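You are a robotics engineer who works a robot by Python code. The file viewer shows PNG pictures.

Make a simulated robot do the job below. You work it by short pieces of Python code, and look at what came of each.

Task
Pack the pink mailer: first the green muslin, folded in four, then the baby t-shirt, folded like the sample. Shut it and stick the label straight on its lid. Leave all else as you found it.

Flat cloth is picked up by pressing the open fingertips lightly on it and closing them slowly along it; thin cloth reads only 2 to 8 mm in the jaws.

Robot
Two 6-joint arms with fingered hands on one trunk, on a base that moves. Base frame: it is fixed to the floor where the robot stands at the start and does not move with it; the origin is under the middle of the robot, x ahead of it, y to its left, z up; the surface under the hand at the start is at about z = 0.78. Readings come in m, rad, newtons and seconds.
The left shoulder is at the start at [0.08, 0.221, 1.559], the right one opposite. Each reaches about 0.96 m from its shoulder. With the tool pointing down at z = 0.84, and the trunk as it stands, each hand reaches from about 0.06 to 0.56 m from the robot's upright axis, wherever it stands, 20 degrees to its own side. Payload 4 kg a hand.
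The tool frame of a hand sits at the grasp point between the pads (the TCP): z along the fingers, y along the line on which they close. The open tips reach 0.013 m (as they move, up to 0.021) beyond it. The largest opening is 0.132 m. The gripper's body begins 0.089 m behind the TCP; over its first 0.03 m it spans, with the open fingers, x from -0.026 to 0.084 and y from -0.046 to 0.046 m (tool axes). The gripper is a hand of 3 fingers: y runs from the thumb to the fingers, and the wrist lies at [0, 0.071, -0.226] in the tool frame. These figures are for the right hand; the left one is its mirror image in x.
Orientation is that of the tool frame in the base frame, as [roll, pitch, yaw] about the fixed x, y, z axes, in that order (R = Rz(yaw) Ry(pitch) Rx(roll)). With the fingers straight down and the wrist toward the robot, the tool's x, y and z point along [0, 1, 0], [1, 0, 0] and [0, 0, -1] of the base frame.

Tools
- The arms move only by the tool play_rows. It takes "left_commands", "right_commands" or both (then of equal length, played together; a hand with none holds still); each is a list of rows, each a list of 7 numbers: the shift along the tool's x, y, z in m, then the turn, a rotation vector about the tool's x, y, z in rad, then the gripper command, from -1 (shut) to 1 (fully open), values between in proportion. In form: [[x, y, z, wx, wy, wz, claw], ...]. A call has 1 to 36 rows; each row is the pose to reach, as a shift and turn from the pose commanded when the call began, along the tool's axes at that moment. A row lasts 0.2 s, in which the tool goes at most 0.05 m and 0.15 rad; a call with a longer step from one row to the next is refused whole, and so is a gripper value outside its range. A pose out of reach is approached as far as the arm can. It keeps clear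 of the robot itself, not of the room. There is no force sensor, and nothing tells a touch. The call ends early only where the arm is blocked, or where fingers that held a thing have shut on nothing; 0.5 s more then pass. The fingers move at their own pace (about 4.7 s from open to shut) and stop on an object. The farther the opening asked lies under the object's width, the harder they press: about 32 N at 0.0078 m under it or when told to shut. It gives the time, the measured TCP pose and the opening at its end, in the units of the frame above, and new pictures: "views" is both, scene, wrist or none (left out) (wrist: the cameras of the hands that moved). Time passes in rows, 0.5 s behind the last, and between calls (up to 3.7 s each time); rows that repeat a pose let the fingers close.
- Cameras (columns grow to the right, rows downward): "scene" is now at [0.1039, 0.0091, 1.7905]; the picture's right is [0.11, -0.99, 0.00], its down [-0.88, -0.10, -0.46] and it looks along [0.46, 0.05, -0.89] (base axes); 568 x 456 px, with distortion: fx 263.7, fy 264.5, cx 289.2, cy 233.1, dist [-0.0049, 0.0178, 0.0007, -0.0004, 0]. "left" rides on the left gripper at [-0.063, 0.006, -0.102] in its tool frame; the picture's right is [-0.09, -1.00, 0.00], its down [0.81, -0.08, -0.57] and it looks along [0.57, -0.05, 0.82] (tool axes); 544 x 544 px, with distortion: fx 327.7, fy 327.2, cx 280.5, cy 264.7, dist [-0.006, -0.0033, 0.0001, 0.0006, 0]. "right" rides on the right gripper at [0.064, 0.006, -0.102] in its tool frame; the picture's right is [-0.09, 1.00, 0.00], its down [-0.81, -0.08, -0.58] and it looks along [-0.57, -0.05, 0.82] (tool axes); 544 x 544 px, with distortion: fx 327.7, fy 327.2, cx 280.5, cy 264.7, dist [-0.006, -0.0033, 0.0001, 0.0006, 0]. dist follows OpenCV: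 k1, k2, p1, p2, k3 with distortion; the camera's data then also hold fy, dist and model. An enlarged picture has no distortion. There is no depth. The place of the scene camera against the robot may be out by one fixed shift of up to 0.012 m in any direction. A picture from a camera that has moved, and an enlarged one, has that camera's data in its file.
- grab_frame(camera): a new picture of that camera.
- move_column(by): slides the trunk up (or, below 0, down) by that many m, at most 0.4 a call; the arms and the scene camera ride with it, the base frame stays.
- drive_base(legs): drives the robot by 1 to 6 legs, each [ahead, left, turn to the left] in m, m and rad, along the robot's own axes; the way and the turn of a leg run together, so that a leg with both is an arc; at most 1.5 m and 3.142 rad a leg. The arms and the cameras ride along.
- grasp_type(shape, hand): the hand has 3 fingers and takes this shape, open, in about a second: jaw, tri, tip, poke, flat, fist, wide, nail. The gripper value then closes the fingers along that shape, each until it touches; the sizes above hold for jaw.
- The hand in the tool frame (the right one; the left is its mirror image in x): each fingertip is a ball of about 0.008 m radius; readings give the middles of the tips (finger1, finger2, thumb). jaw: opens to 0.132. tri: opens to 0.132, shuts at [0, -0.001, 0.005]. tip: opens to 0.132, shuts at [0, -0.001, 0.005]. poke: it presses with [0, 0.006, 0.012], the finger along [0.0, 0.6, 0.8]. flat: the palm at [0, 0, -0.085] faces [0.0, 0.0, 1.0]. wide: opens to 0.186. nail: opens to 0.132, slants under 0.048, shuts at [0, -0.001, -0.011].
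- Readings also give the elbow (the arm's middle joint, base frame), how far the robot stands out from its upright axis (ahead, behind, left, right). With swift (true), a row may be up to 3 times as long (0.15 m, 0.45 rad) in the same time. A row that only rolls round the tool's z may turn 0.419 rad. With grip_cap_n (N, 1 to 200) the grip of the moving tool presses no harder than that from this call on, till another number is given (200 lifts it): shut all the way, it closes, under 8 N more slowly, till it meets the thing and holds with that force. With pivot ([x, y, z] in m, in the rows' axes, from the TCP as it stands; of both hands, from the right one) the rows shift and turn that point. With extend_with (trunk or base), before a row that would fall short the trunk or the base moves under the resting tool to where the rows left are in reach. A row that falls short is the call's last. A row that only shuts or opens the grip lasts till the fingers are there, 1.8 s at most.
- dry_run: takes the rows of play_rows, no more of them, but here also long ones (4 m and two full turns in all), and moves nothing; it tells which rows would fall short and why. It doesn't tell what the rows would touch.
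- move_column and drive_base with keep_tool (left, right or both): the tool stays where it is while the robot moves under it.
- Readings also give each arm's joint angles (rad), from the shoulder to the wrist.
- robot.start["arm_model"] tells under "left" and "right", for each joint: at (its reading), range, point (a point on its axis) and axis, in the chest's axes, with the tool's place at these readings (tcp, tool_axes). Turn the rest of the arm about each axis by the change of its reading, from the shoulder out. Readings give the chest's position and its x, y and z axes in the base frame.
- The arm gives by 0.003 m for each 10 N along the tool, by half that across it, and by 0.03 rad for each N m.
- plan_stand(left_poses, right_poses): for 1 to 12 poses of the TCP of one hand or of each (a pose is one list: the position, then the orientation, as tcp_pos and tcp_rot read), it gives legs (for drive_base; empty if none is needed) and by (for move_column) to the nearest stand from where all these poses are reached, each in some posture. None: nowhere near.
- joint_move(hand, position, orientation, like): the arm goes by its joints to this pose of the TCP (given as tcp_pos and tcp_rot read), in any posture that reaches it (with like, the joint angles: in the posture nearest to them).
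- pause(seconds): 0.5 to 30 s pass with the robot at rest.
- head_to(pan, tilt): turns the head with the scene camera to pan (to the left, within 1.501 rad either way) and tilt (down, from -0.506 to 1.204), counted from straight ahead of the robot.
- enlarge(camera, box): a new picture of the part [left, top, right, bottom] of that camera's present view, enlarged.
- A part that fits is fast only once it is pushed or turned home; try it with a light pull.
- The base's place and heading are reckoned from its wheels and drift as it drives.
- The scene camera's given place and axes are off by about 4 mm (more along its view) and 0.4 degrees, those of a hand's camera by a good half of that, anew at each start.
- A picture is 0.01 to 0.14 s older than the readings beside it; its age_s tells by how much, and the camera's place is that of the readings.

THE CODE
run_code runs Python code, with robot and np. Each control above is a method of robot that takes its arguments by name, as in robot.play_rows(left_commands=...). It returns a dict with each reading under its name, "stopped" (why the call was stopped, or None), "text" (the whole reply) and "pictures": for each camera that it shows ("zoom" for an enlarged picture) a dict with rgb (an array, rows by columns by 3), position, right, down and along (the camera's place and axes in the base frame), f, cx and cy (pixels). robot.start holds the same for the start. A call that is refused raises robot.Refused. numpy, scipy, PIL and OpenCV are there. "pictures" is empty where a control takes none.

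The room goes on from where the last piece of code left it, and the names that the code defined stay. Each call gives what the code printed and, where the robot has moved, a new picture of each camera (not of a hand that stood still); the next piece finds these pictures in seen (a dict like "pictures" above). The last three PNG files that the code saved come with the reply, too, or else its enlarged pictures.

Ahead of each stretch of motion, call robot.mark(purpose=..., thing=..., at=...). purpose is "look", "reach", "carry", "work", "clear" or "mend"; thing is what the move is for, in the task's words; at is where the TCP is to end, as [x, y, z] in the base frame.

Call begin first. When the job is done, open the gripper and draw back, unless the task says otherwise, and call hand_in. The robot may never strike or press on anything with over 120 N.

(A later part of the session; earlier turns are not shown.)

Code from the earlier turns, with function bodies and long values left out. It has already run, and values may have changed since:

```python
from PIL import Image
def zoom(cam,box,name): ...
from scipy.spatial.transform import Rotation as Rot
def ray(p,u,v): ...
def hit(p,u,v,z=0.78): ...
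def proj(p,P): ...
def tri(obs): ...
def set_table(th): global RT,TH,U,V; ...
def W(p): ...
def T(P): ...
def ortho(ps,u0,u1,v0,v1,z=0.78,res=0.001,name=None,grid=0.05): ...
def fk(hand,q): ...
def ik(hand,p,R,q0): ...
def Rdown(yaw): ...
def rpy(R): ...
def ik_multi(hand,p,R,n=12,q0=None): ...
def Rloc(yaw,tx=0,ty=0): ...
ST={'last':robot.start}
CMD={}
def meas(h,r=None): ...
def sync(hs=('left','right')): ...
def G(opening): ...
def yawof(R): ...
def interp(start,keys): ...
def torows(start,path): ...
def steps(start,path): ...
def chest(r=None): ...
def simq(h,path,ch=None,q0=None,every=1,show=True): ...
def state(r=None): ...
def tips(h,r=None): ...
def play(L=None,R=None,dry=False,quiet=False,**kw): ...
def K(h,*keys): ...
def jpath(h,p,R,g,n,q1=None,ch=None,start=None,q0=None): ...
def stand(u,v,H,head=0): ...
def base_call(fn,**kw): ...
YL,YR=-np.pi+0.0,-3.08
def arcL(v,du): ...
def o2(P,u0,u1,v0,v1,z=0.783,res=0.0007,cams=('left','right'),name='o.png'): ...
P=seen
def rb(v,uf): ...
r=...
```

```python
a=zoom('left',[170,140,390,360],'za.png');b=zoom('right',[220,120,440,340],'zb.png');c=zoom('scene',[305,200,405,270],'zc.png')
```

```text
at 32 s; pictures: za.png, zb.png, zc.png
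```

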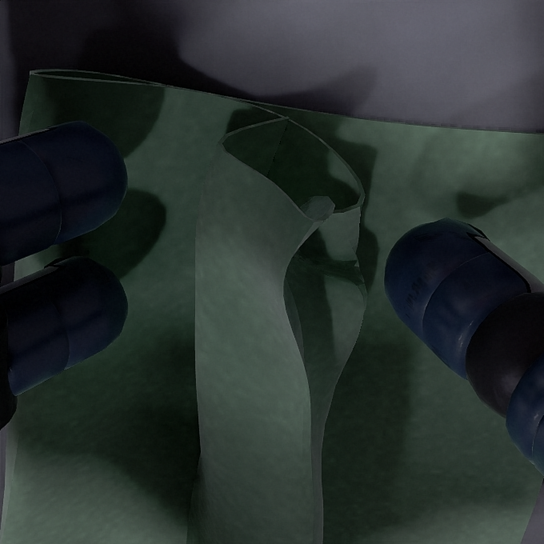

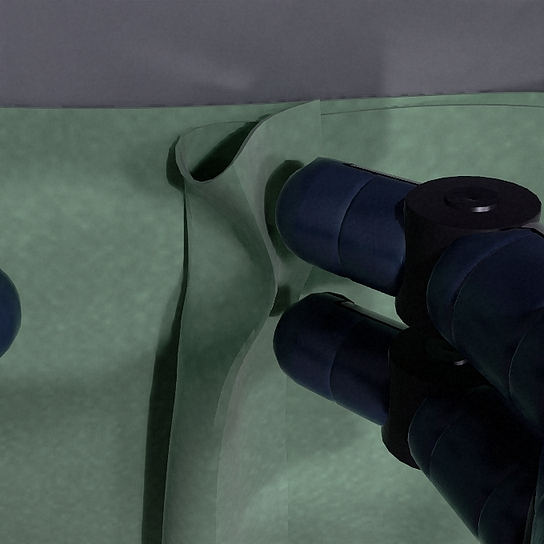

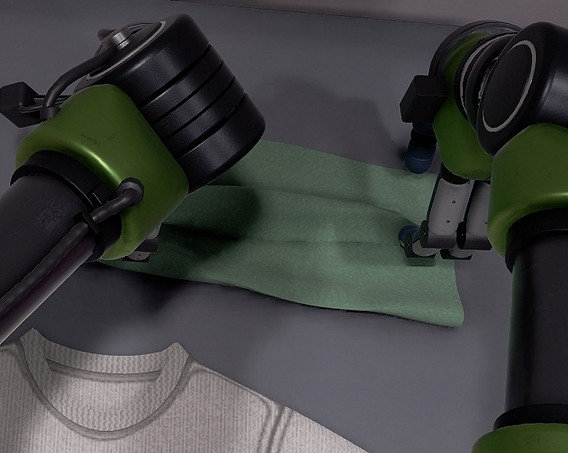

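```python
def Rt(yaw,fw=0.0,side=0.0):
    # tool down with heading yaw, then fingers swung forward (+u) by fw and to the left (+v) by side
    return Rot.from_rotvec(U*side).as_matrix()@Rot.from_rotvec(-V*fw).as_matrix()@Rdown(yaw)
def at(pt,R,off): return W(pt)-R@np.array(off)
fo=[0,0.0275,0.005]
def sweep(v,u0,yw):
    R=Rt(yw,0.3)
    return [(at([u0+0.004,v,0.795],R,fo),R,None,3),(at([0.945,v,0.7955],R,fo),R,None,12),(at([0.955,v,0.815],R,fo),R,None,2)]
pL=K('left',*sweep(-0.026,0.848,YL));pR=K('right',*sweep(-0.226,0.868,YR))
print(T(Rt(YL,0.3)[:,2]))
r=play(pL,pR,dry=True)
if 'fall short' not in r['text']:
    robot.mark(purpose='work',thing='green muslin',at=list(pR[-1][0]))
    r=play(pL,pR,views='both');o2(r['pictures'],0.74,1.04,-0.30,0.06)
```

```text
[ 0.2955 -0.     -0.9553]
left 17 steps [0.011 0.1  ]
right 17 steps [0.011 0.1  ]
every row is in reach
left fingertips at the last pose, as now bent (base frame): [[0.771, -0.563, 0.814], [0.757, -0.583, 0.813], [0.808, -0.604, 0.832]]
right fingertips at the last pose, as now bent (base frame): [[0.643, -0.747, 0.813], [0.655, -0.727, 0.814], [0.696, -0.766, 0.831]]
t 36.3 stopped None base [0.2828, -0.1271, -0.638] chestz 1.4482
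left T [ 0.9795 -0.0266  0.8266] err [-0.0003 -0.0006 -0.0013] rerr 0.002 yaw 3.14 z [ 0.3   0.   -0.96] open 0.0387 q [-0.58  0.55  0.75 -0.95 -0.62 -1.94]
right T [ 0.9808 -0.2249  0.8262] err [ 0.001  -0.0005 -0.0017] rerr 0.004 yaw -3.08 z [ 0.3   0.   -0.96] open 0.0387 q [ 0.13  0.26  1.21  0.35 -0.5   2.71]
at 36 s; pictures: scene, right, left, o.png
```

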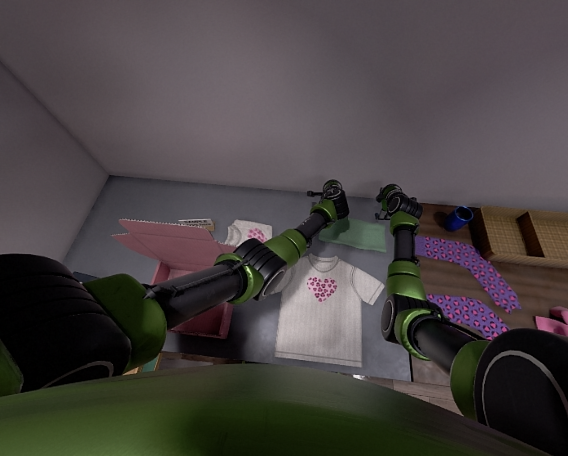

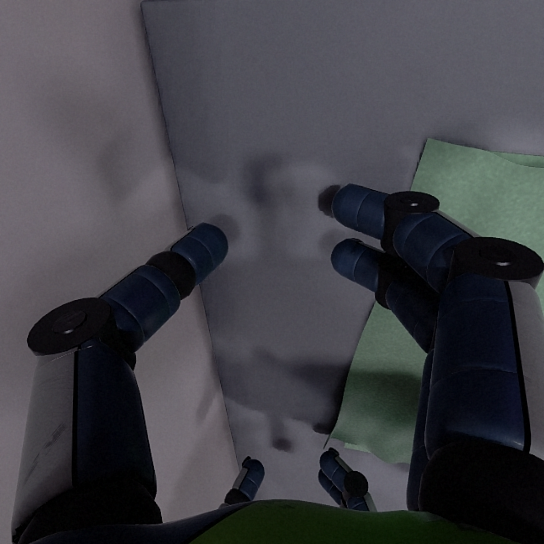

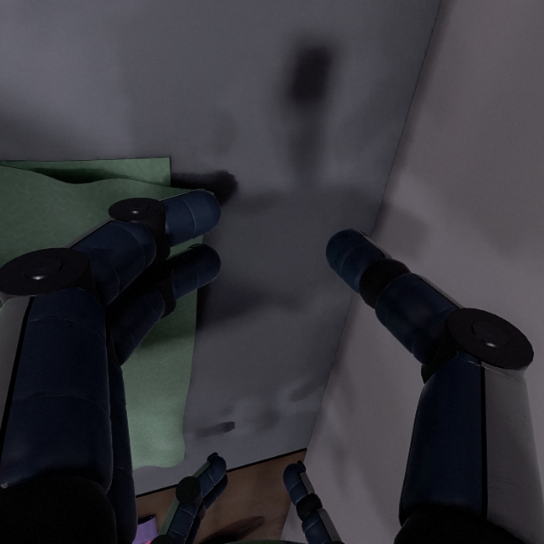

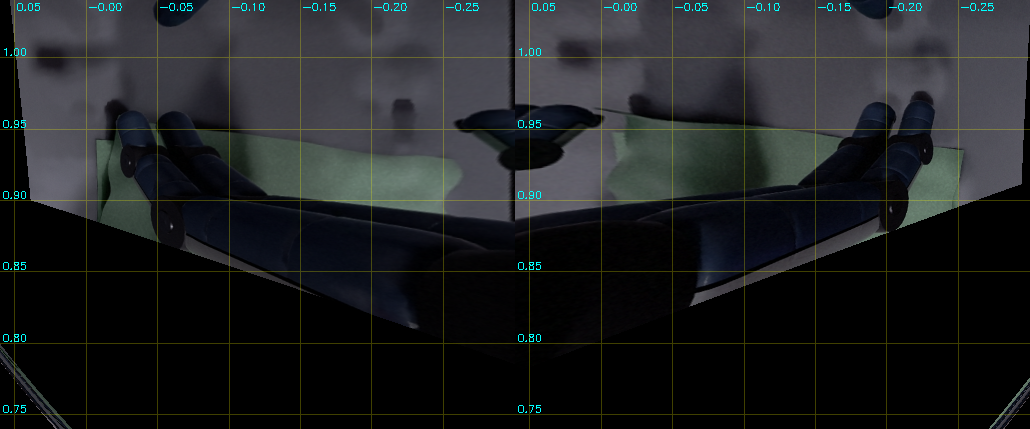

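```python
pR=K('right',(W([0.94,-0.20,0.875]),Rt(-2.5,0.15),G(0.05),5),(W([0.885,-0.135,0.88]),Rt(-np.pi/2),G(0.06),8))
pL=K('left',(W([0.86,0.0,0.90]),Rt(YL,0.15),None,4),(W([0.60,0.10,0.97]),Rt(YL+0.2),None,7),(W([0.52,0.20,0.99]),Rt(YL+0.3),None,3))
simq('left',pL,every=3);simq('right',pR,every=3)
r=play(pL,pR,dry=True)
if 'fall short' not in r['text']:
    robot.mark(purpose='reach',thing='green muslin',at=list(pR[-1][0]))
    r=play(pL,pR,views='both')
    zz=zoom('scene',[305,200,405,270],'zz.png')
    o2(dict(r['pictures'],zoom=zz),0.76,1.0,-0.30,0.06,cams=('right','zoom'))
```

```text
l 2 [-0.62  0.28  1.38 -0.59 -0.97 -2.34] err 0.0000 elb [0.5 0.2 1.1] wr [ 0.78 -0.01  1.09]
l 5 [-0.68  0.06  1.8  -0.55 -1.26 -2.37] err 0.0000 elb [0.43 0.24 1.08] wr [0.69 0.02 1.14]
l 8 [-0.8  -0.17  2.15 -0.59 -1.5  -2.28] err 0.0000 elb [0.37 0.3  1.07] wr [0.59 0.06 1.17]
l 11 [-0.93 -0.44  2.44 -0.64 -1.67 -2.13] err 0.0000 elb [0.32 0.38 1.09] wr [0.5  0.12 1.2 ]
l 13 [-1.02 -0.67  2.57 -0.7  -1.7  -1.97] err 0.0139 elb [0.29 0.46 1.13] wr [0.46 0.17 1.2 ]
r 2 [ 0.15  0.25  1.34  0.54 -0.84  2.33] err 0.0000 elb [ 0.51 -0.18  1.09] wr [ 0.85 -0.24  1.06]
r 5 [ 0.15  0.27  1.4   0.63 -1.15  2.07] err 0.0000 elb [ 0.51 -0.18  1.1 ] wr [ 0.85 -0.24  1.09]
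r 8 [ 0.13  0.3   1.38  0.7  -1.4   1.84] err 0.0000 elb [ 0.52 -0.18  1.1 ] wr [ 0.86 -0.23  1.1 ]
r 11 [ 0.09  0.34  1.34  0.71 -1.63  1.63] err 0.0000 elb [ 0.54 -0.18  1.11] wr [ 0.88 -0.22  1.1 ]
r 12 [ 0.07  0.35  1.33  0.7  -1.71  1.57] err 0.0000 elb [ 0.54 -0.18  1.11] wr [ 0.89 -0.21  1.11]
left 14 steps [0.043 0.038]
right 14 steps [0.013 0.12 ]
left hand would fall short: row 14 (row 14: joint 3 at its end (1 is at the shoulder); short by 0.028 m and 0.017 rad; the last pose is in reach with the trunk moved by 0.05 m; with extend_with the robot looks for a place from which the rows are in reach)
left fingertips at the last pose, as now bent (base frame): [[0.517, -0.117, 0.984], [0.51, -0.14, 0.983], [0.567, -0.146, 0.985]]
right fingertips at the last pose, as now bent (base frame): [[0.638, -0.652, 0.873], [0.618, -0.638, 0.874], [0.662, -0.598, 0.874]]
at 36 s; pictures: scene
```

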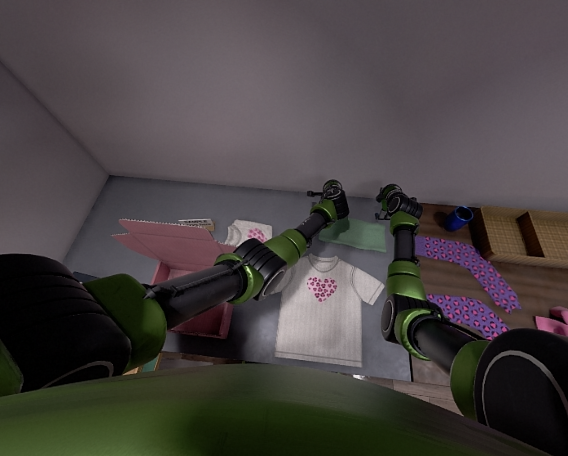

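```python
pL=K('left',(W([0.90,0.0,0.875]),Rt(YL,0.2),None,4),(W([0.77,0.045,0.90]),Rt(YL),None,7))
r=play(pL,pR,dry=True)
if 'fall short' not in r['text']:
    robot.mark(purpose='reach',thing='green muslin',at=list(pR[-1][0]))
    r=play(pL,pR,views='both')
    zz=zoom('scene',[305,200,405,270],'zz.png')
    o2(dict(r['pictures'],zoom=zz),0.76,1.0,-0.30,0.06,cams=('right','left'))
```

```text
left 13 steps [0.024 0.029]
right 13 steps [0.013 0.12 ]
every row is in reach
left fingertips at the last pose, as now bent (base frame): [[0.638, -0.382, 0.894], [0.625, -0.402, 0.893], [0.678, -0.425, 0.895]]
right fingertips at the last pose, as now bent (base frame): [[0.638, -0.652, 0.873], [0.618, -0.638, 0.874], [0.662, -0.598, 0.874]]
t 39.5 stopped None base [0.2828, -0.1271, -0.638] chestz 1.4482
left T [0.77   0.0457 0.8992] err [ 0.      0.0007 -0.0008] rerr 0.002 yaw 3.14 z [ 0. -0. -1.] open 0.0387 q [-0.63  0.03  1.8  -0.42 -1.27 -2.48]
right T [ 0.8863 -0.1354  0.8794] err [ 0.0013 -0.0004 -0.0006] rerr 0.004 yaw -1.57 z [ 0. -0. -1.] open 0.0595 q [ 0.07  0.35  1.33  0.7  -1.71  1.56]
at 39 s; pictures: scene, right, left, zz.png, o.png
```

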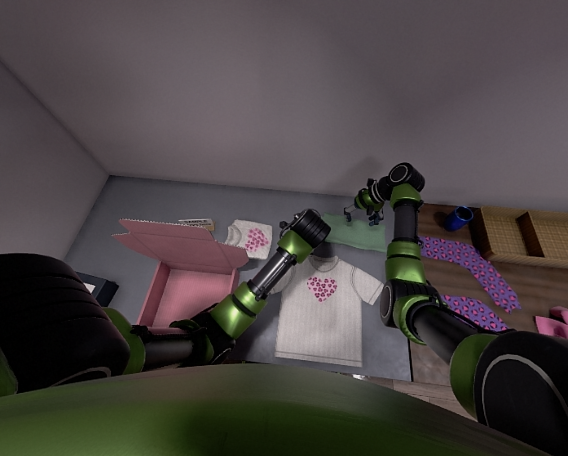

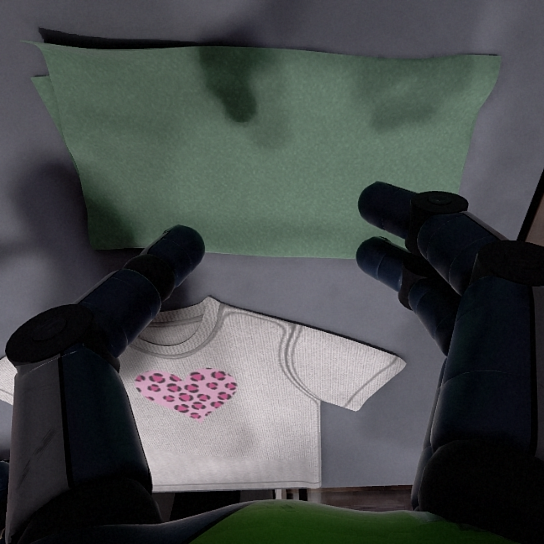

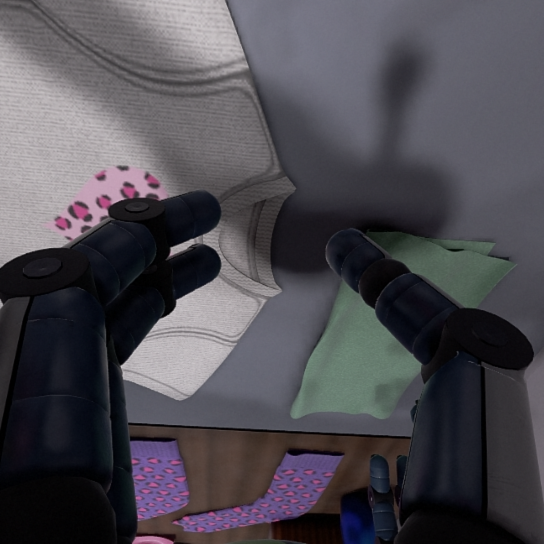

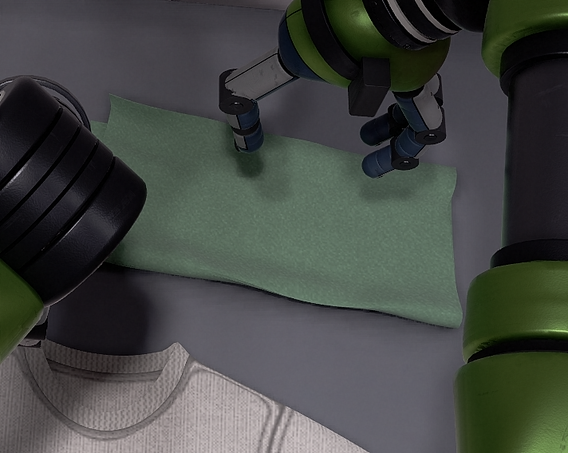

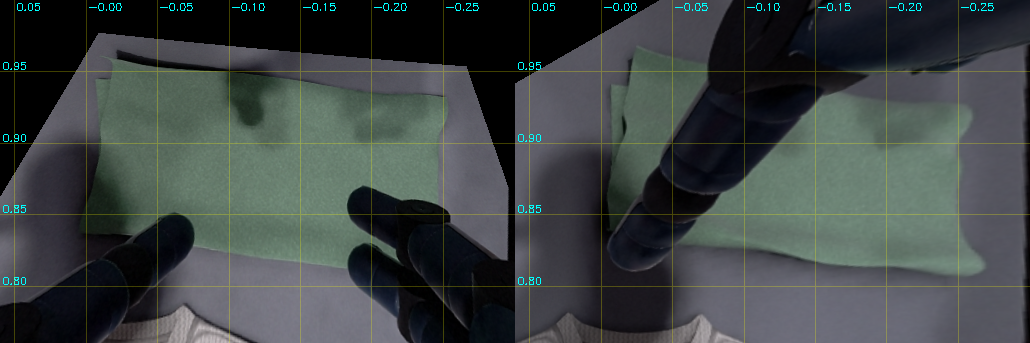

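```python
Rp=Rt(-np.pi/2-0.10)
robot.mark(purpose='reach',thing='green muslin',at=list(W([0.881,-0.127,0.7935])))
r=play(R=K('right',(W([0.881,-0.127,0.805]),Rp,None,4),(W([0.881,-0.127,0.7935]),Rp,None,3)))
robot.mark(purpose='work',thing='green muslin',at=list(W([0.881,-0.127,0.83])))
r=play(R=K('right',(None,None,-1,14),(None,None,-1,1)),views='wrist')
Image.fromarray(r['pictures']['right']['rgb']).save('o.png')
r=play(R=K('right',(W([0.881,-0.127,0.83]),None,None,5)),views='both')
zz=zoom('scene',[305,200,405,270],'zz.png')
Image.fromarray(robot.grab_frame(camera='left')['pictures']['left']['rgb']).save('l.png')
```

```text
t 41.2 stopped None base [0.2828, -0.1271, -0.638] chestz 1.4484
left T [0.7695 0.0458 0.8994] err [-0.0005  0.0008 -0.0006] rerr 0.002 yaw 3.14 z [ 0. -0. -1.] open 0.0387 q [-0.63  0.03  1.8  -0.42 -1.27 -2.48]
right T [ 0.8825 -0.1273  0.7952] err [ 0.0015 -0.0003  0.0017] rerr 0.000 yaw -1.67 z [ 0.  0. -1.] open 0.0598 q [ 0.06  0.35  1.08  0.7  -1.44  1.49]
t 47.4 stopped None base [0.2828, -0.1271, -0.638] chestz 1.4482
left T [0.7702 0.0457 0.8993] err [ 0.0002  0.0007 -0.0007] rerr 0.002 yaw 3.14 z [ 0. -0. -1.] open 0.0387 q [-0.63  0.03  1.8  -0.42 -1.27 -2.48]
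right T [ 0.8825 -0.1277  0.7926] err [ 0.0015 -0.0007 -0.0009] rerr 0.003 yaw -1.67 z [-0.  0. -1.] open 0.0087 q [ 0.06  0.35  1.07  0.7  -1.44  1.49]
t 49.4 stopped None base [0.2828, -0.1271, -0.638] chestz 1.4482
left T [0.7702 0.0457 0.8991] err [ 0.0002  0.0007 -0.0009] rerr 0.002 yaw 3.14 z [ 0. -0. -1.] open 0.0387 q [-0.63  0.03  1.8  -0.42 -1.27 -2.48]
right T [ 0.8825 -0.1273  0.8292] err [ 0.0015 -0.0003 -0.0008] rerr 0.003 yaw -1.67 z [-0.  0. -1.] open 0.0087 q [ 0.06  0.32  1.22  0.7  -1.53  1.57]
at 49 s; pictures: scene, right, o.png, zz.png, l.png
```

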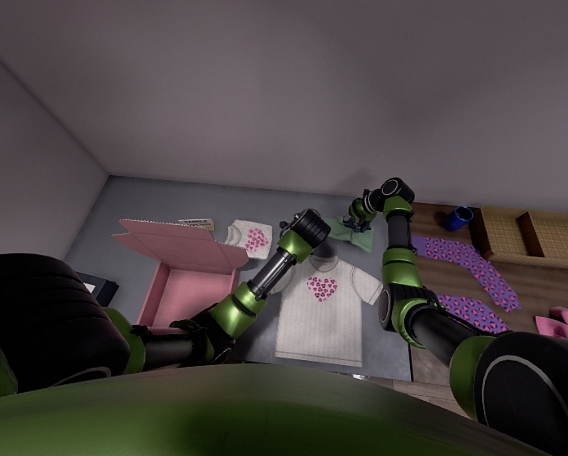

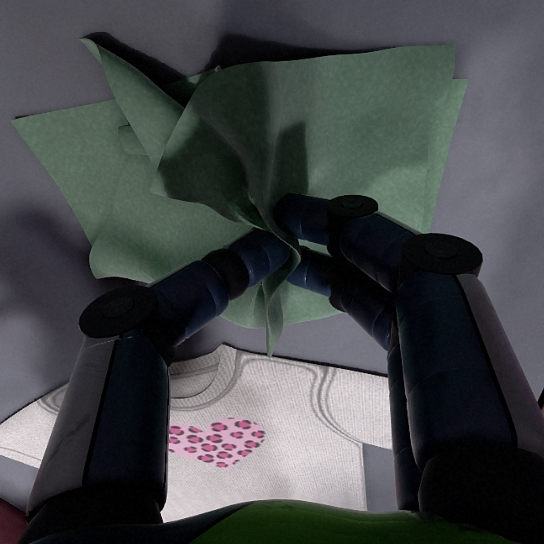

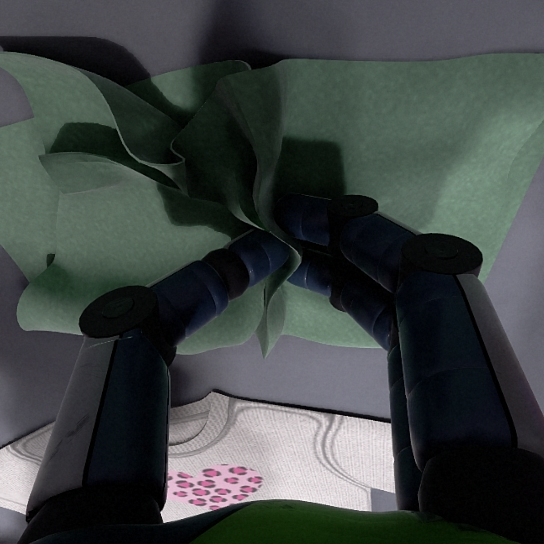

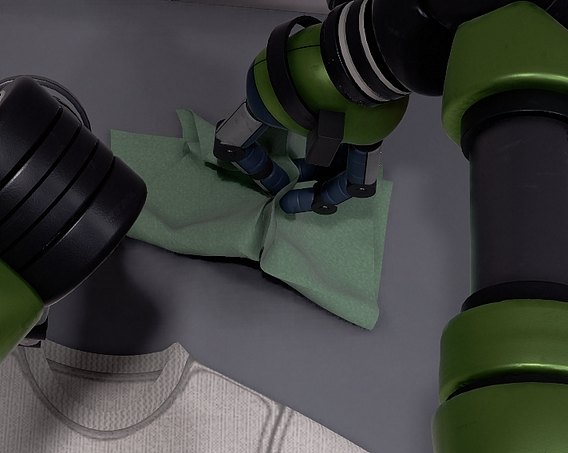

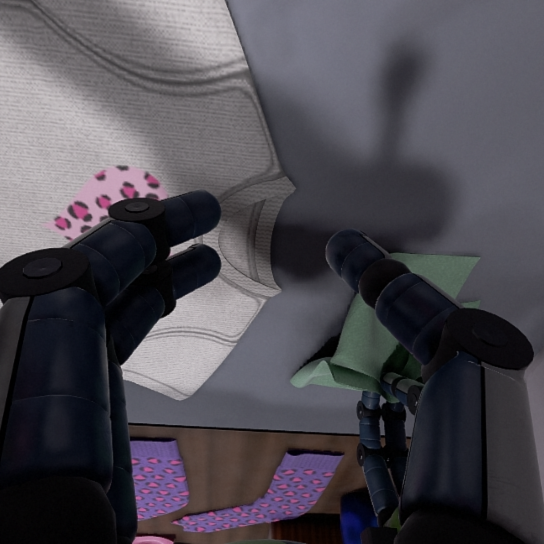

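```python
a=zoom('right',[0,20,330,350],'za.png');b=zoom('left',[280,230,490,440],'zb.png');c=zoom('right',[190,170,390,370],'zc.png')
print(tips('right'))
```

```text
[[ 0.8939 -0.1349  0.8278]
 [ 0.87   -0.1328  0.8255]
 [ 0.8829 -0.1233  0.8293]]
at 49 s; pictures: za.png, zb.png, zc.png
```

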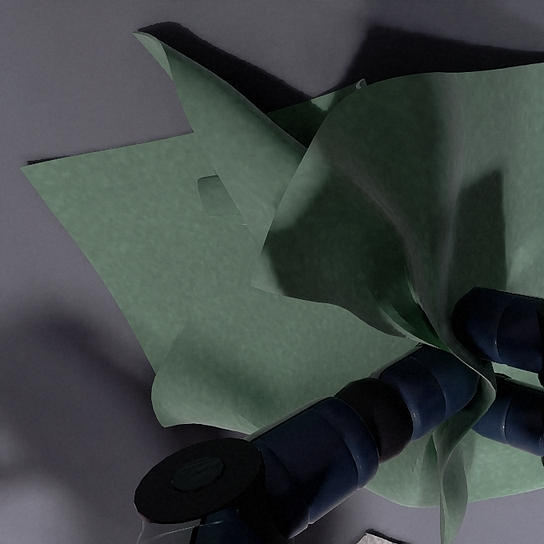

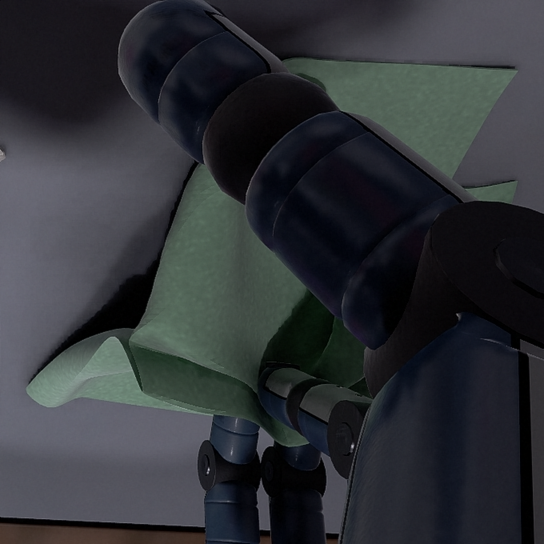

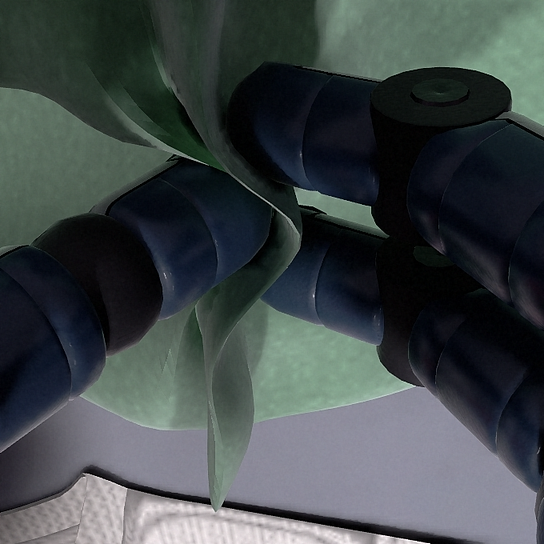

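```python
Rr=seen['right'];Lf=robot.grab_frame(camera='left')['pictures']['left']
for n,uv in dict(lowL=(12,119),topL=(82,38),topR=(454,45),lowR=(468,80),nearL=(92,275)).items(): print(n,T(hit(Rr,*uv,0.783)))
print(T(tri([(Rr,82,38),(Lf,479,300)])[0]),T(tri([(Rr,12,119),(Lf,480,257)])[0]))
zz=zoom('scene',[315,205,385,260],'zz.png')
o2(dict(right=Rr,left=Lf,zoom=zz),0.76,1.0,-0.28,0.02,cams=('right','left','zoom'),res=0.0007)
```

```text
lowL [ 0.9392 -0.0215  0.783 ]
topL [ 0.9593 -0.0658  0.783 ]
topR [ 0.9303 -0.2023  0.783 ]
lowR [ 0.9172 -0.2089  0.783 ]
nearL [ 0.8566 -0.0125  0.783 ]
[ 0.958  -0.0661  0.7813] [ 0.9381 -0.0215  0.7817]
at 49 s; pictures: zz.png, o.png
```

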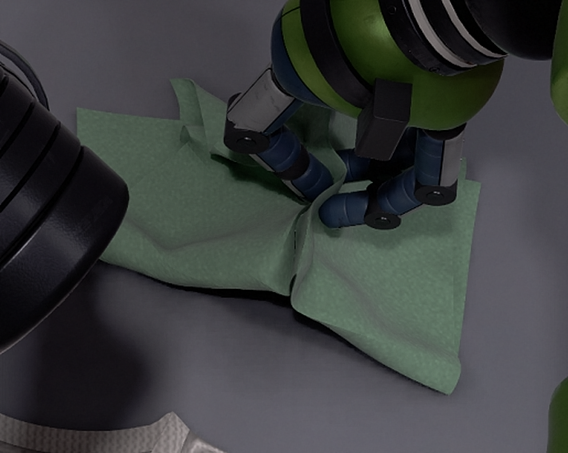

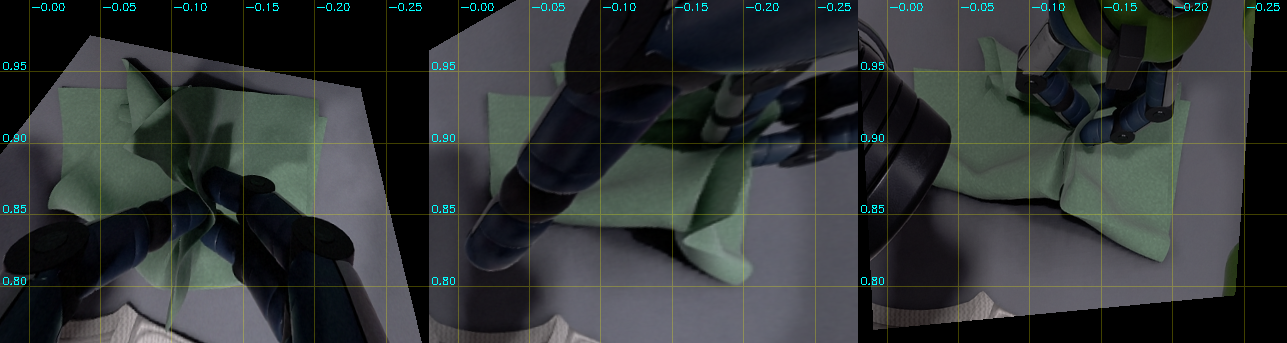

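```python
robot.mark(purpose='mend',thing='green muslin',at=list(W([0.881,-0.127,0.7935])))
r=play(R=K('right',(W([0.881,-0.127,0.80]),None,None,3),(W([0.881,-0.127,0.7925]),None,None,2),(None,None,G(0.012),2),(W([0.881,-0.127,0.794]),None,G(0.03),4),(W([0.881,-0.127,0.7945]),None,G(0.066),8)),views='both')
zz=zoom('scene',[305,200,405,270],'zz.png')
```

```text
t 55.7 stopped None base [0.2828, -0.1272, -0.638] chestz 1.4483
left T [0.7699 0.046  0.8993] err [-0.0001  0.001  -0.0007] rerr 0.002 yaw 3.14 z [ 0. -0. -1.] open 0.0387 q [-0.63  0.03  1.8  -0.42 -1.27 -2.48]
right T [ 0.8825 -0.1268  0.795 ] err [0.0015 0.0002 0.0005] rerr 0.003 yaw -1.67 z [-0. -0. -1.] open 0.0642 q [ 0.06  0.35  1.08  0.7  -1.44  1.49]
at 56 s; pictures: scene, right, zz.png
```

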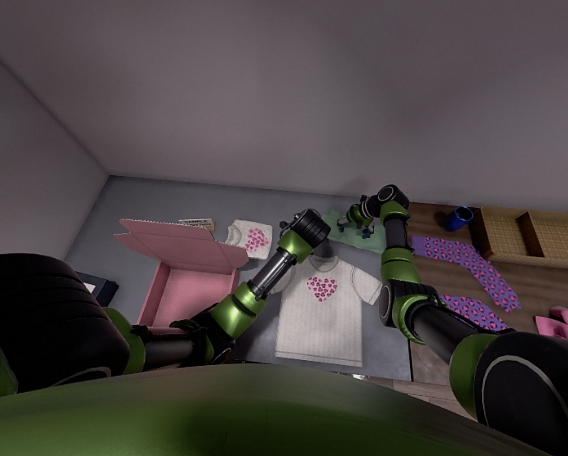

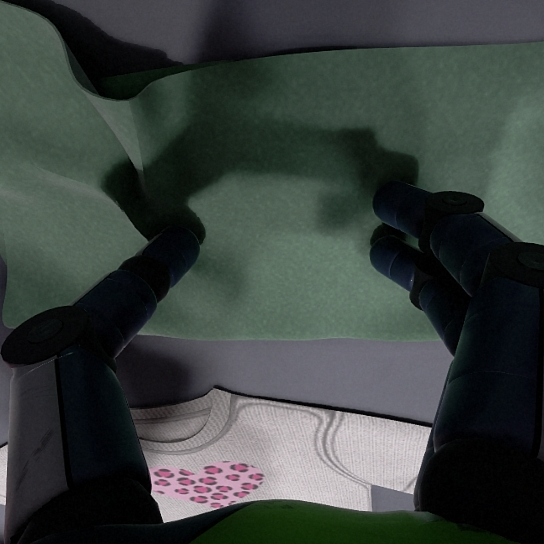

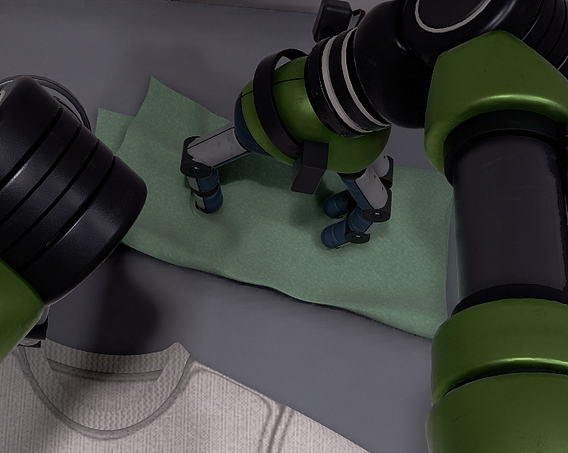

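```python
print(tips('right'))
robot.mark(purpose='clear',thing='green muslin',at=list(W([0.885,-0.127,0.87])))
r=play(R=K('right',(W([0.881,-0.127,0.81]),None,None,2),(W([0.895,-0.127,0.87]),None,G(0.05),4)),views='both')
zz=zoom('scene',[305,200,405,270],'zz.png')
o2(dict(right=r['pictures']['right'],left=robot.grab_frame(camera='left')['pictures']['left']),0.76,1.0,-0.30,0.04,cams=('right','left'),res=0.0006)
```

```text
[[ 0.8914 -0.1696  0.7895]
 [ 0.8663 -0.1664  0.7902]
 [ 0.8859 -0.0868  0.7908]]
t 57.6 stopped None base [0.2828, -0.1271, -0.638] chestz 1.4482
left T [0.7702 0.0457 0.8992] err [ 0.0002  0.0007 -0.0008] rerr 0.002 yaw 3.14 z [ 0. -0. -1.] open 0.0387 q [-0.63  0.03  1.8  -0.42 -1.27 -2.48]
right T [ 0.8957 -0.1272  0.869 ] err [ 0.0007 -0.0002 -0.001 ] rerr 0.003 yaw -1.67 z [-0.  0. -1.] open 0.045 q [ 0.06  0.35  1.29  0.7  -1.61  1.63]
at 58 s; pictures: scene, right, zz.png, o.png
```

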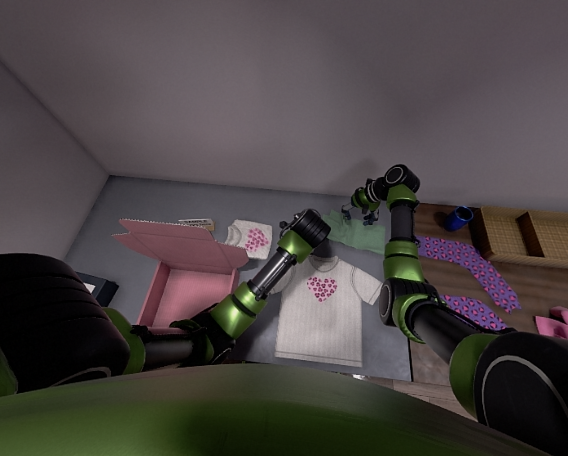

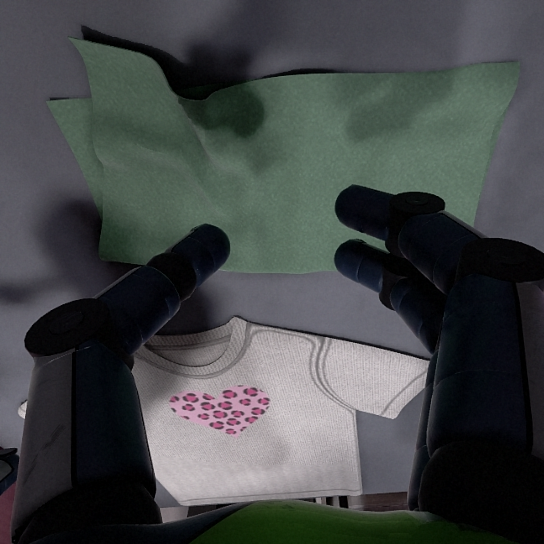

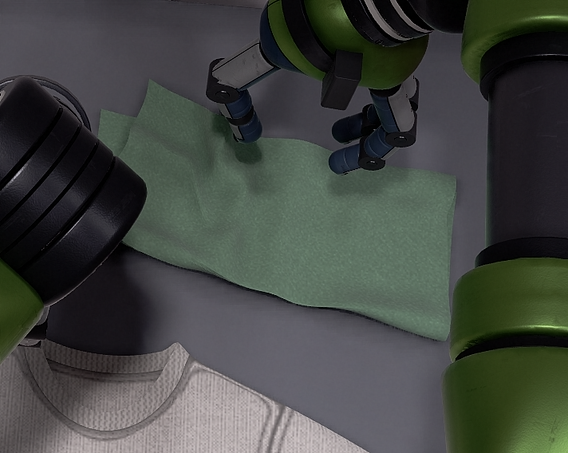

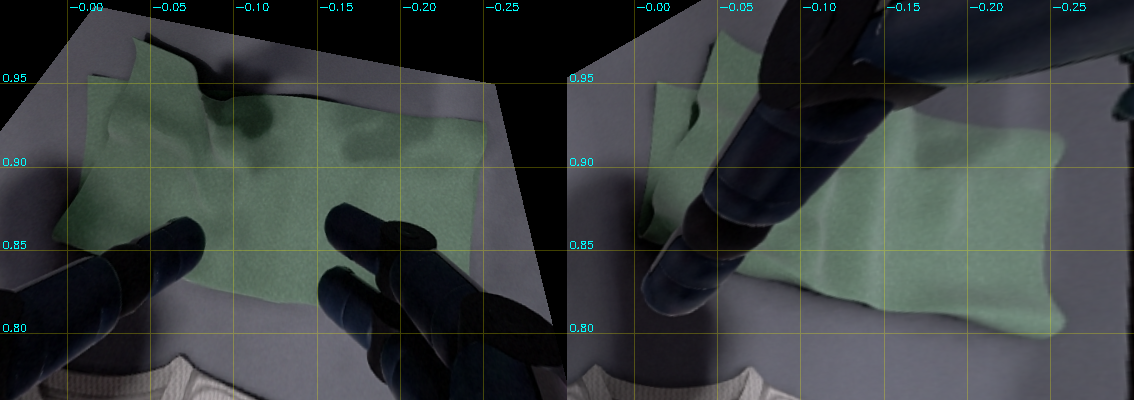

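```python
Rq=Rt(-1.67,0.38,-0.2)
to=[0,-0.032,0.0043]
print('thumb',ST['last']['right_fingertips'])
pR=K('right',(at([0.966,-0.054,0.815],Rq,to),Rq,None,6),(at([0.966,-0.054,0.7895],Rq,to),Rq,None,4),(at([0.964,-0.026,0.7895],Rq,to),Rq,None,6),(at([0.962,-0.026,0.815],Rq,to),Rq,None,2))
p,R_,_=pR[9];print('cam corner',T(p+R_@np.array([0.095,0,-0.089])),'fingers',T(p+R_@np.array([0.012,0.031,0.005])),T(p+R_@np.array([-0.012,0.031,0.005])))
Re=Rt(-1.67,0,-0.02)
pR+=interp(pR[-1],[(W([0.90,-0.15,0.86]),Rt(-1.67,0.1,-0.05),G(0.042),4),(W([0.875,-0.205,0.85]),Re,G(0.04),3)])
simq('right',pR,every=4)
r=play(R=pR,dry=True)
if 'fall short' not in r['text']:
    robot.mark(purpose='mend',thing='green muslin',at=list(pR[15][0]))
    r=play(R=pR,views='both')
    zz=zoom('scene',[305,200,405,270],'zz.png')
    o2(dict(right=r['pictures']['right'],left=robot.grab_frame(camera='left')['pictures']['left']),0.76,1.0,-0.30,0.04,cams=('right','left'),res=0.0006)
```

```text
thumb [[0.0123, 0.0305, 0.0048], [-0.012, 0.0302, 0.0052], [0.0001, -0.0302, 0.0047]]
cam corner [ 1.0162 -0.0705  0.9158] fingers [ 0.9716 -0.1163  0.8036] [ 0.9494 -0.1157  0.7945]
r 3 [-0.06  0.33  1.23  0.58 -1.29  1.5 ] err 0.0000 elb [ 0.54 -0.15  1.11] wr [ 0.88 -0.14  1.06]
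r 7 [-0.12  0.34  1.11  0.55 -1.07  1.41] err 0.0000 elb [ 0.54 -0.14  1.11] wr [ 0.87 -0.11  1.03]
r 11 [-0.13  0.35  1.06  0.55 -1.02  1.4 ] err 0.0000 elb [ 0.54 -0.14  1.11] wr [ 0.87 -0.1   1.02]
r 15 [-0.17  0.35  1.05  0.54 -1.    1.44] err 0.0000 elb [ 0.54 -0.13  1.11] wr [ 0.87 -0.08  1.02]
r 19 [-0.05  0.3   1.28  0.59 -1.32  1.51] err 0.0000 elb [ 0.53 -0.16  1.1 ] wr [ 0.87 -0.15  1.07]
r 23 [ 0.16  0.32  1.29  0.67 -1.63  1.51] err 0.0000 elb [ 0.53 -0.19  1.1 ] wr [ 0.87 -0.25  1.08]
r 24 [ 0.2   0.33  1.26  0.68 -1.67  1.49] err 0.0000 elb [ 0.53 -0.2   1.11] wr [ 0.87 -0.27  1.08]
right 25 steps [0.029 0.079]
every row is in reach
right fingertips at the last pose, as now bent (base frame): [[0.585, -0.705, 0.845], [0.567, -0.689, 0.845], [0.616, -0.65, 0.845]]
t 63.2 stopped None base [0.2828, -0.1272, -0.638] chestz 1.4482
left T [0.7703 0.045  0.8992] err [ 0.0003  0.     -0.0008] rerr 0.002 yaw 3.14 z [ 0. -0. -1.] open 0.0387 q [-0.63  0.03  1.8  -0.42 -1.27 -2.48]
right T [ 0.8753 -0.2055  0.8488] err [ 0.0003 -0.0005 -0.0012] rerr 0.003 yaw -1.67 z [ 0.   -0.02 -1.  ] open 0.0397 q [ 0.21  0.33  1.27  0.68 -1.67  1.48]
at 63 s; pictures: scene, right, zz.png, o.png
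```

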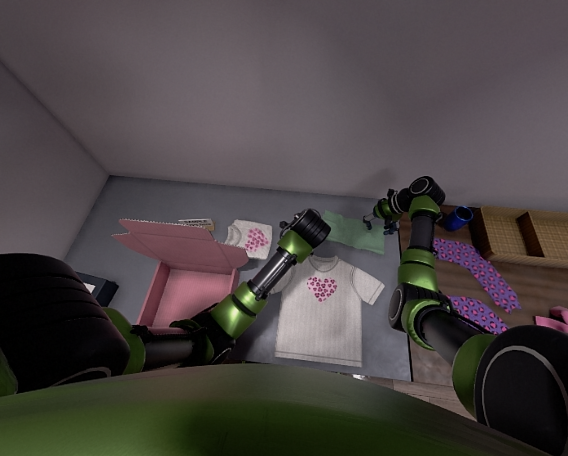

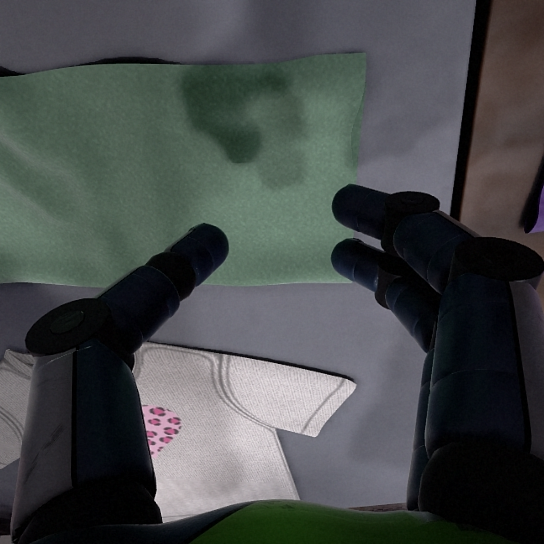

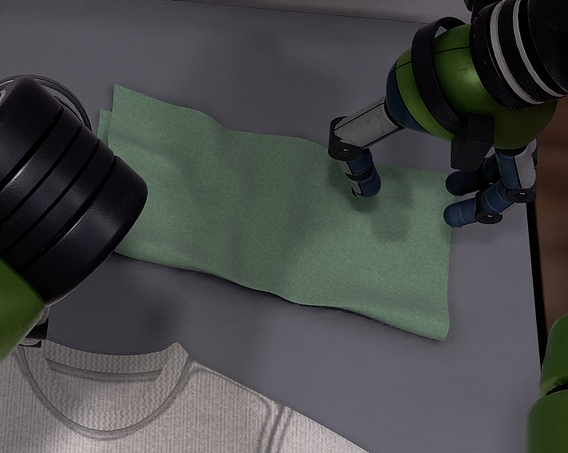

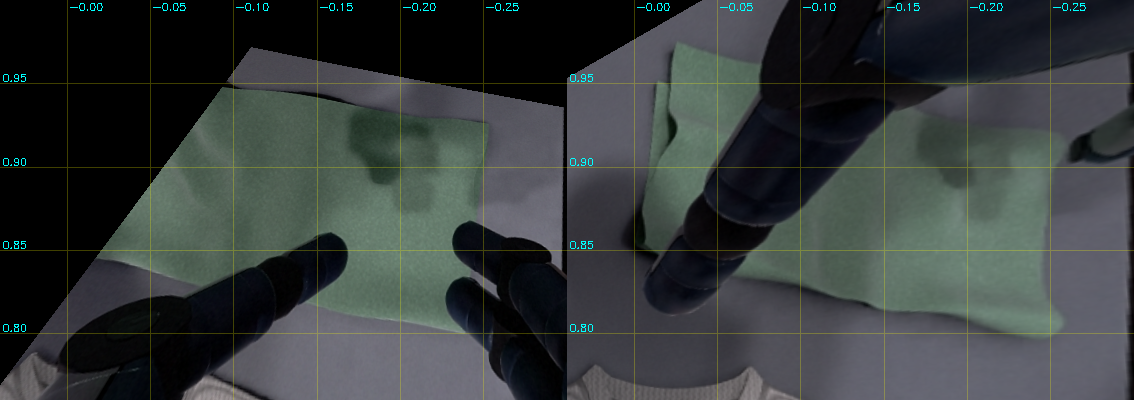

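```python
def pinch_path(h,c,R,op,zc=0.792,n=12,still='thumb',hover=0.804,nap=4):
    # c: table (u,v) of the TCP with the hand open by op; the still side stays put while closing
    y=R[:,1]*np.array([1,1,0]);y/=np.linalg.norm(y)
    sh={'thumb':-1,'fingers':1,None:0}[still]*y*(op/2+0.003)
    p=W([c[0],c[1],zc])
    ap=K(h,(W([c[0],c[1],hover]),R,G(op),nap),(p,R,G(op),3))
    cl=interp(ap[-1],[(p+sh*0.9-np.array([0,0,0.0003]),R,G(0.003),n),(p+sh-np.array([0,0,0.001]),R,-1,2),(None,None,-1,1)])
    return ap,cl
Re=Rt(-1.71,0,-0.02)
ap,cl=pinch_path('right',(0.869,-0.2115),Re,0.04,nap=3)
robot.mark(purpose='reach',thing='green muslin',at=list(ap[-1][0]))
r=play(R=ap);print(tips('right'))
robot.mark(purpose='work',thing='green muslin',at=list(cl[-1][0]))
r=play(R=cl,views='wrist');print(tips('right'))
Image.fromarray(r['pictures']['right']['rgb']).save('o.png')
p=T(CMD['right'][0])
r=play(R=K('right',(W(p+[0.002,0.012,0.035]),None,None,4)),views='both')
zz=zoom('scene',[325,200,425,270],'zz.png')
zy=zoom('right',[160,60,460,360],'zy.png')
```

```text
t 64.9 stopped None base [0.2828, -0.1271, -0.638] chestz 1.4484
left T [0.7698 0.0455 0.8993] err [-0.0002  0.0005 -0.0007] rerr 0.002 yaw 3.14 z [ 0. -0. -1.] open 0.0387 q [-0.63  0.03  1.8  -0.42 -1.26 -2.48]
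right T [ 0.8712 -0.212   0.7952] err [ 0.0022 -0.0005  0.0032] rerr 0.008 yaw -1.71 z [ 0.01 -0.02 -1.  ] open 0.0403 q [ 0.22  0.34  1.09  0.68 -1.52  1.4 ]
[[ 0.8798 -0.2414  0.7907]
 [ 0.8556 -0.2385  0.7907]
 [ 0.8752 -0.1835  0.7907]]
t 68.0 stopped None base [0.2828, -0.1272, -0.638] chestz 1.4483
left T [0.7701 0.0453 0.8993] err [ 0.0001  0.0003 -0.0007] rerr 0.002 yaw 3.14 z [ 0. -0. -1.] open 0.0387 q [-0.63  0.03  1.8  -0.42 -1.27 -2.48]
right T [ 0.8734 -0.1898  0.792 ] err [ 0.0012 -0.001   0.001 ] rerr 0.005 yaw -1.71 z [ 0.   -0.02 -1.  ] open 0.0109 q [ 0.18  0.33  1.1   0.68 -1.49  1.43]
[[ 0.885  -0.1973  0.7901]
 [ 0.8603 -0.1945  0.7896]
 [ 0.8737 -0.1847  0.7929]]
t 69.4 stopped None base [0.2829, -0.1271, -0.638] chestz 1.4482
left T [0.7703 0.0454 0.8992] err [ 0.0003  0.0004 -0.0008] rerr 0.002 yaw 3.14 z [ 0. -0. -1.] open 0.0387 q [-0.63  0.03  1.8  -0.42 -1.27 -2.48]
right T [ 0.8753 -0.177   0.825 ] err [ 0.0011 -0.0003 -0.001 ] rerr 0.005 yaw -1.71 z [ 0.   -0.02 -1.  ] open 0.0105 q [ 0.15  0.31  1.23  0.68 -1.56  1.52]
at 69 s; pictures: scene, right, o.png, zz.png, zy.png
```

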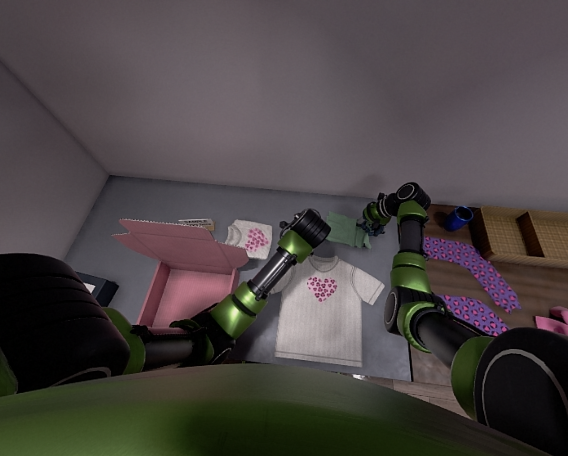

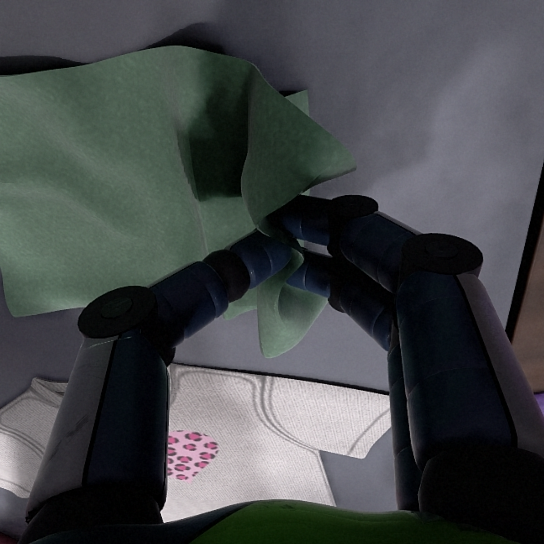

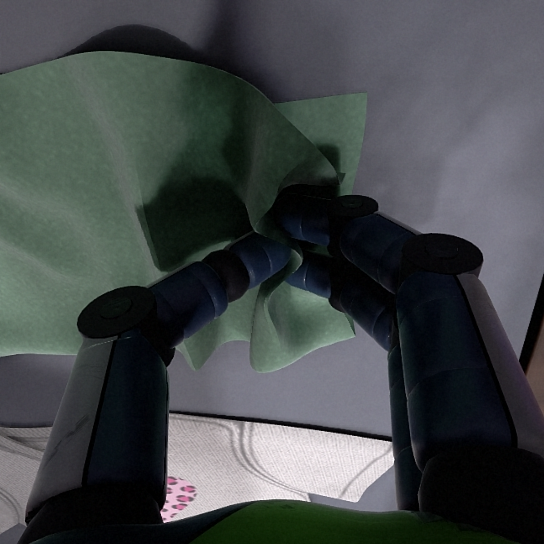

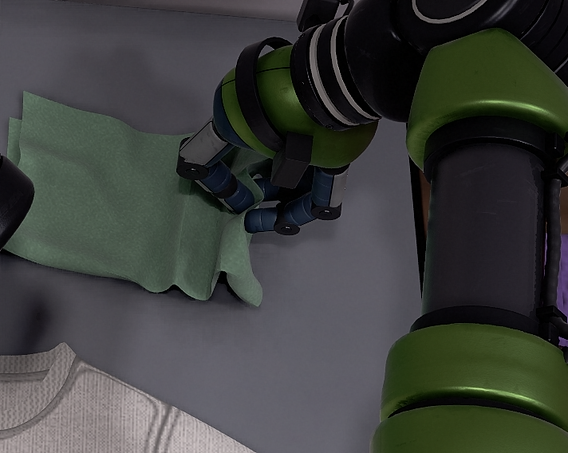

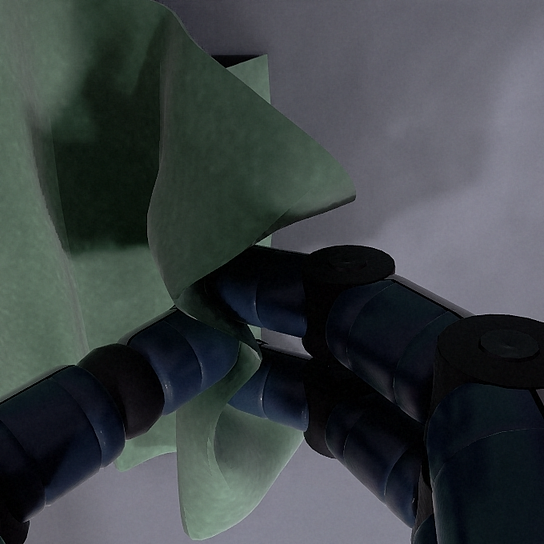

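```python
Rr=seen['right']
for uv in [(308,92),(310,190),(304,245)]: print(T(hit(Rr,*uv,0.783)))
a=zoom('left',[270,300,470,500],'za.png')
b=zoom('right',[240,190,360,310],'zb.png')
c=zoom('scene',[345,215,390,260],'zc.png')
```

```text
[ 0.9175 -0.1982  0.783 ]
[ 0.8773 -0.1915  0.783 ]
[ 0.8488 -0.1831  0.783 ]
at 69 s; pictures: za.png, zb.png, zc.png
```

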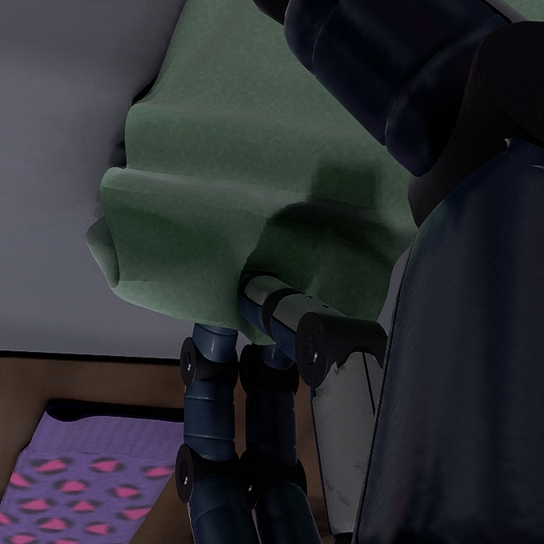

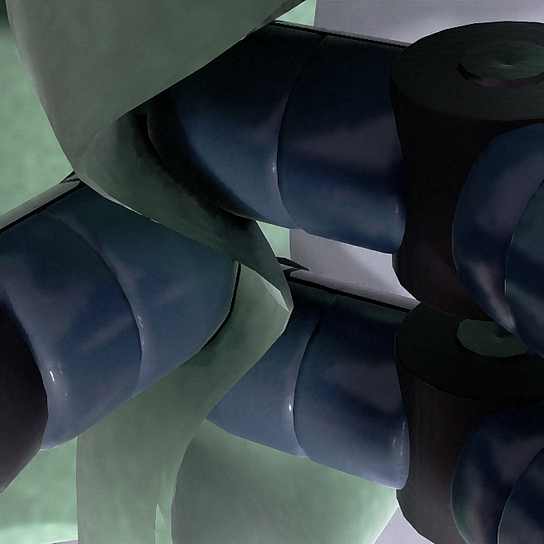

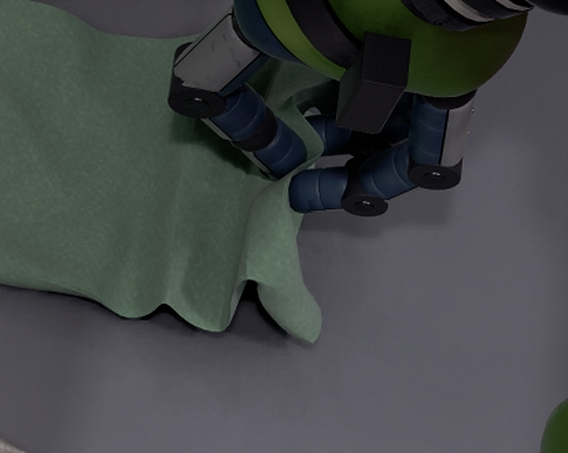

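```python
p=T(CMD['right'][0])
r=play(R=K('right',(W(p+[0.004,0.025,0.025]),None,None,4)),views='both')
zz=zoom('scene',[330,205,400,265],'zz.png')
zy=zoom('right',[160,60,460,360],'zy.png')
```

```text
t 70.7 stopped None base [0.2828, -0.1271, -0.638] chestz 1.4482
left T [0.7703 0.0454 0.8992] err [ 0.0003  0.0004 -0.0008] rerr 0.002 yaw 3.14 z [ 0. -0. -1.] open 0.0387 q [-0.63  0.03  1.8  -0.42 -1.27 -2.48]
right T [ 0.8796 -0.1523  0.8498] err [ 0.0014 -0.0006 -0.0012] rerr 0.005 yaw -1.71 z [ 0.   -0.02 -1.  ] open 0.0105 q [ 0.1   0.3   1.31  0.68 -1.58  1.61]
at 71 s; pictures: scene, right, zz.png, zy.png
```

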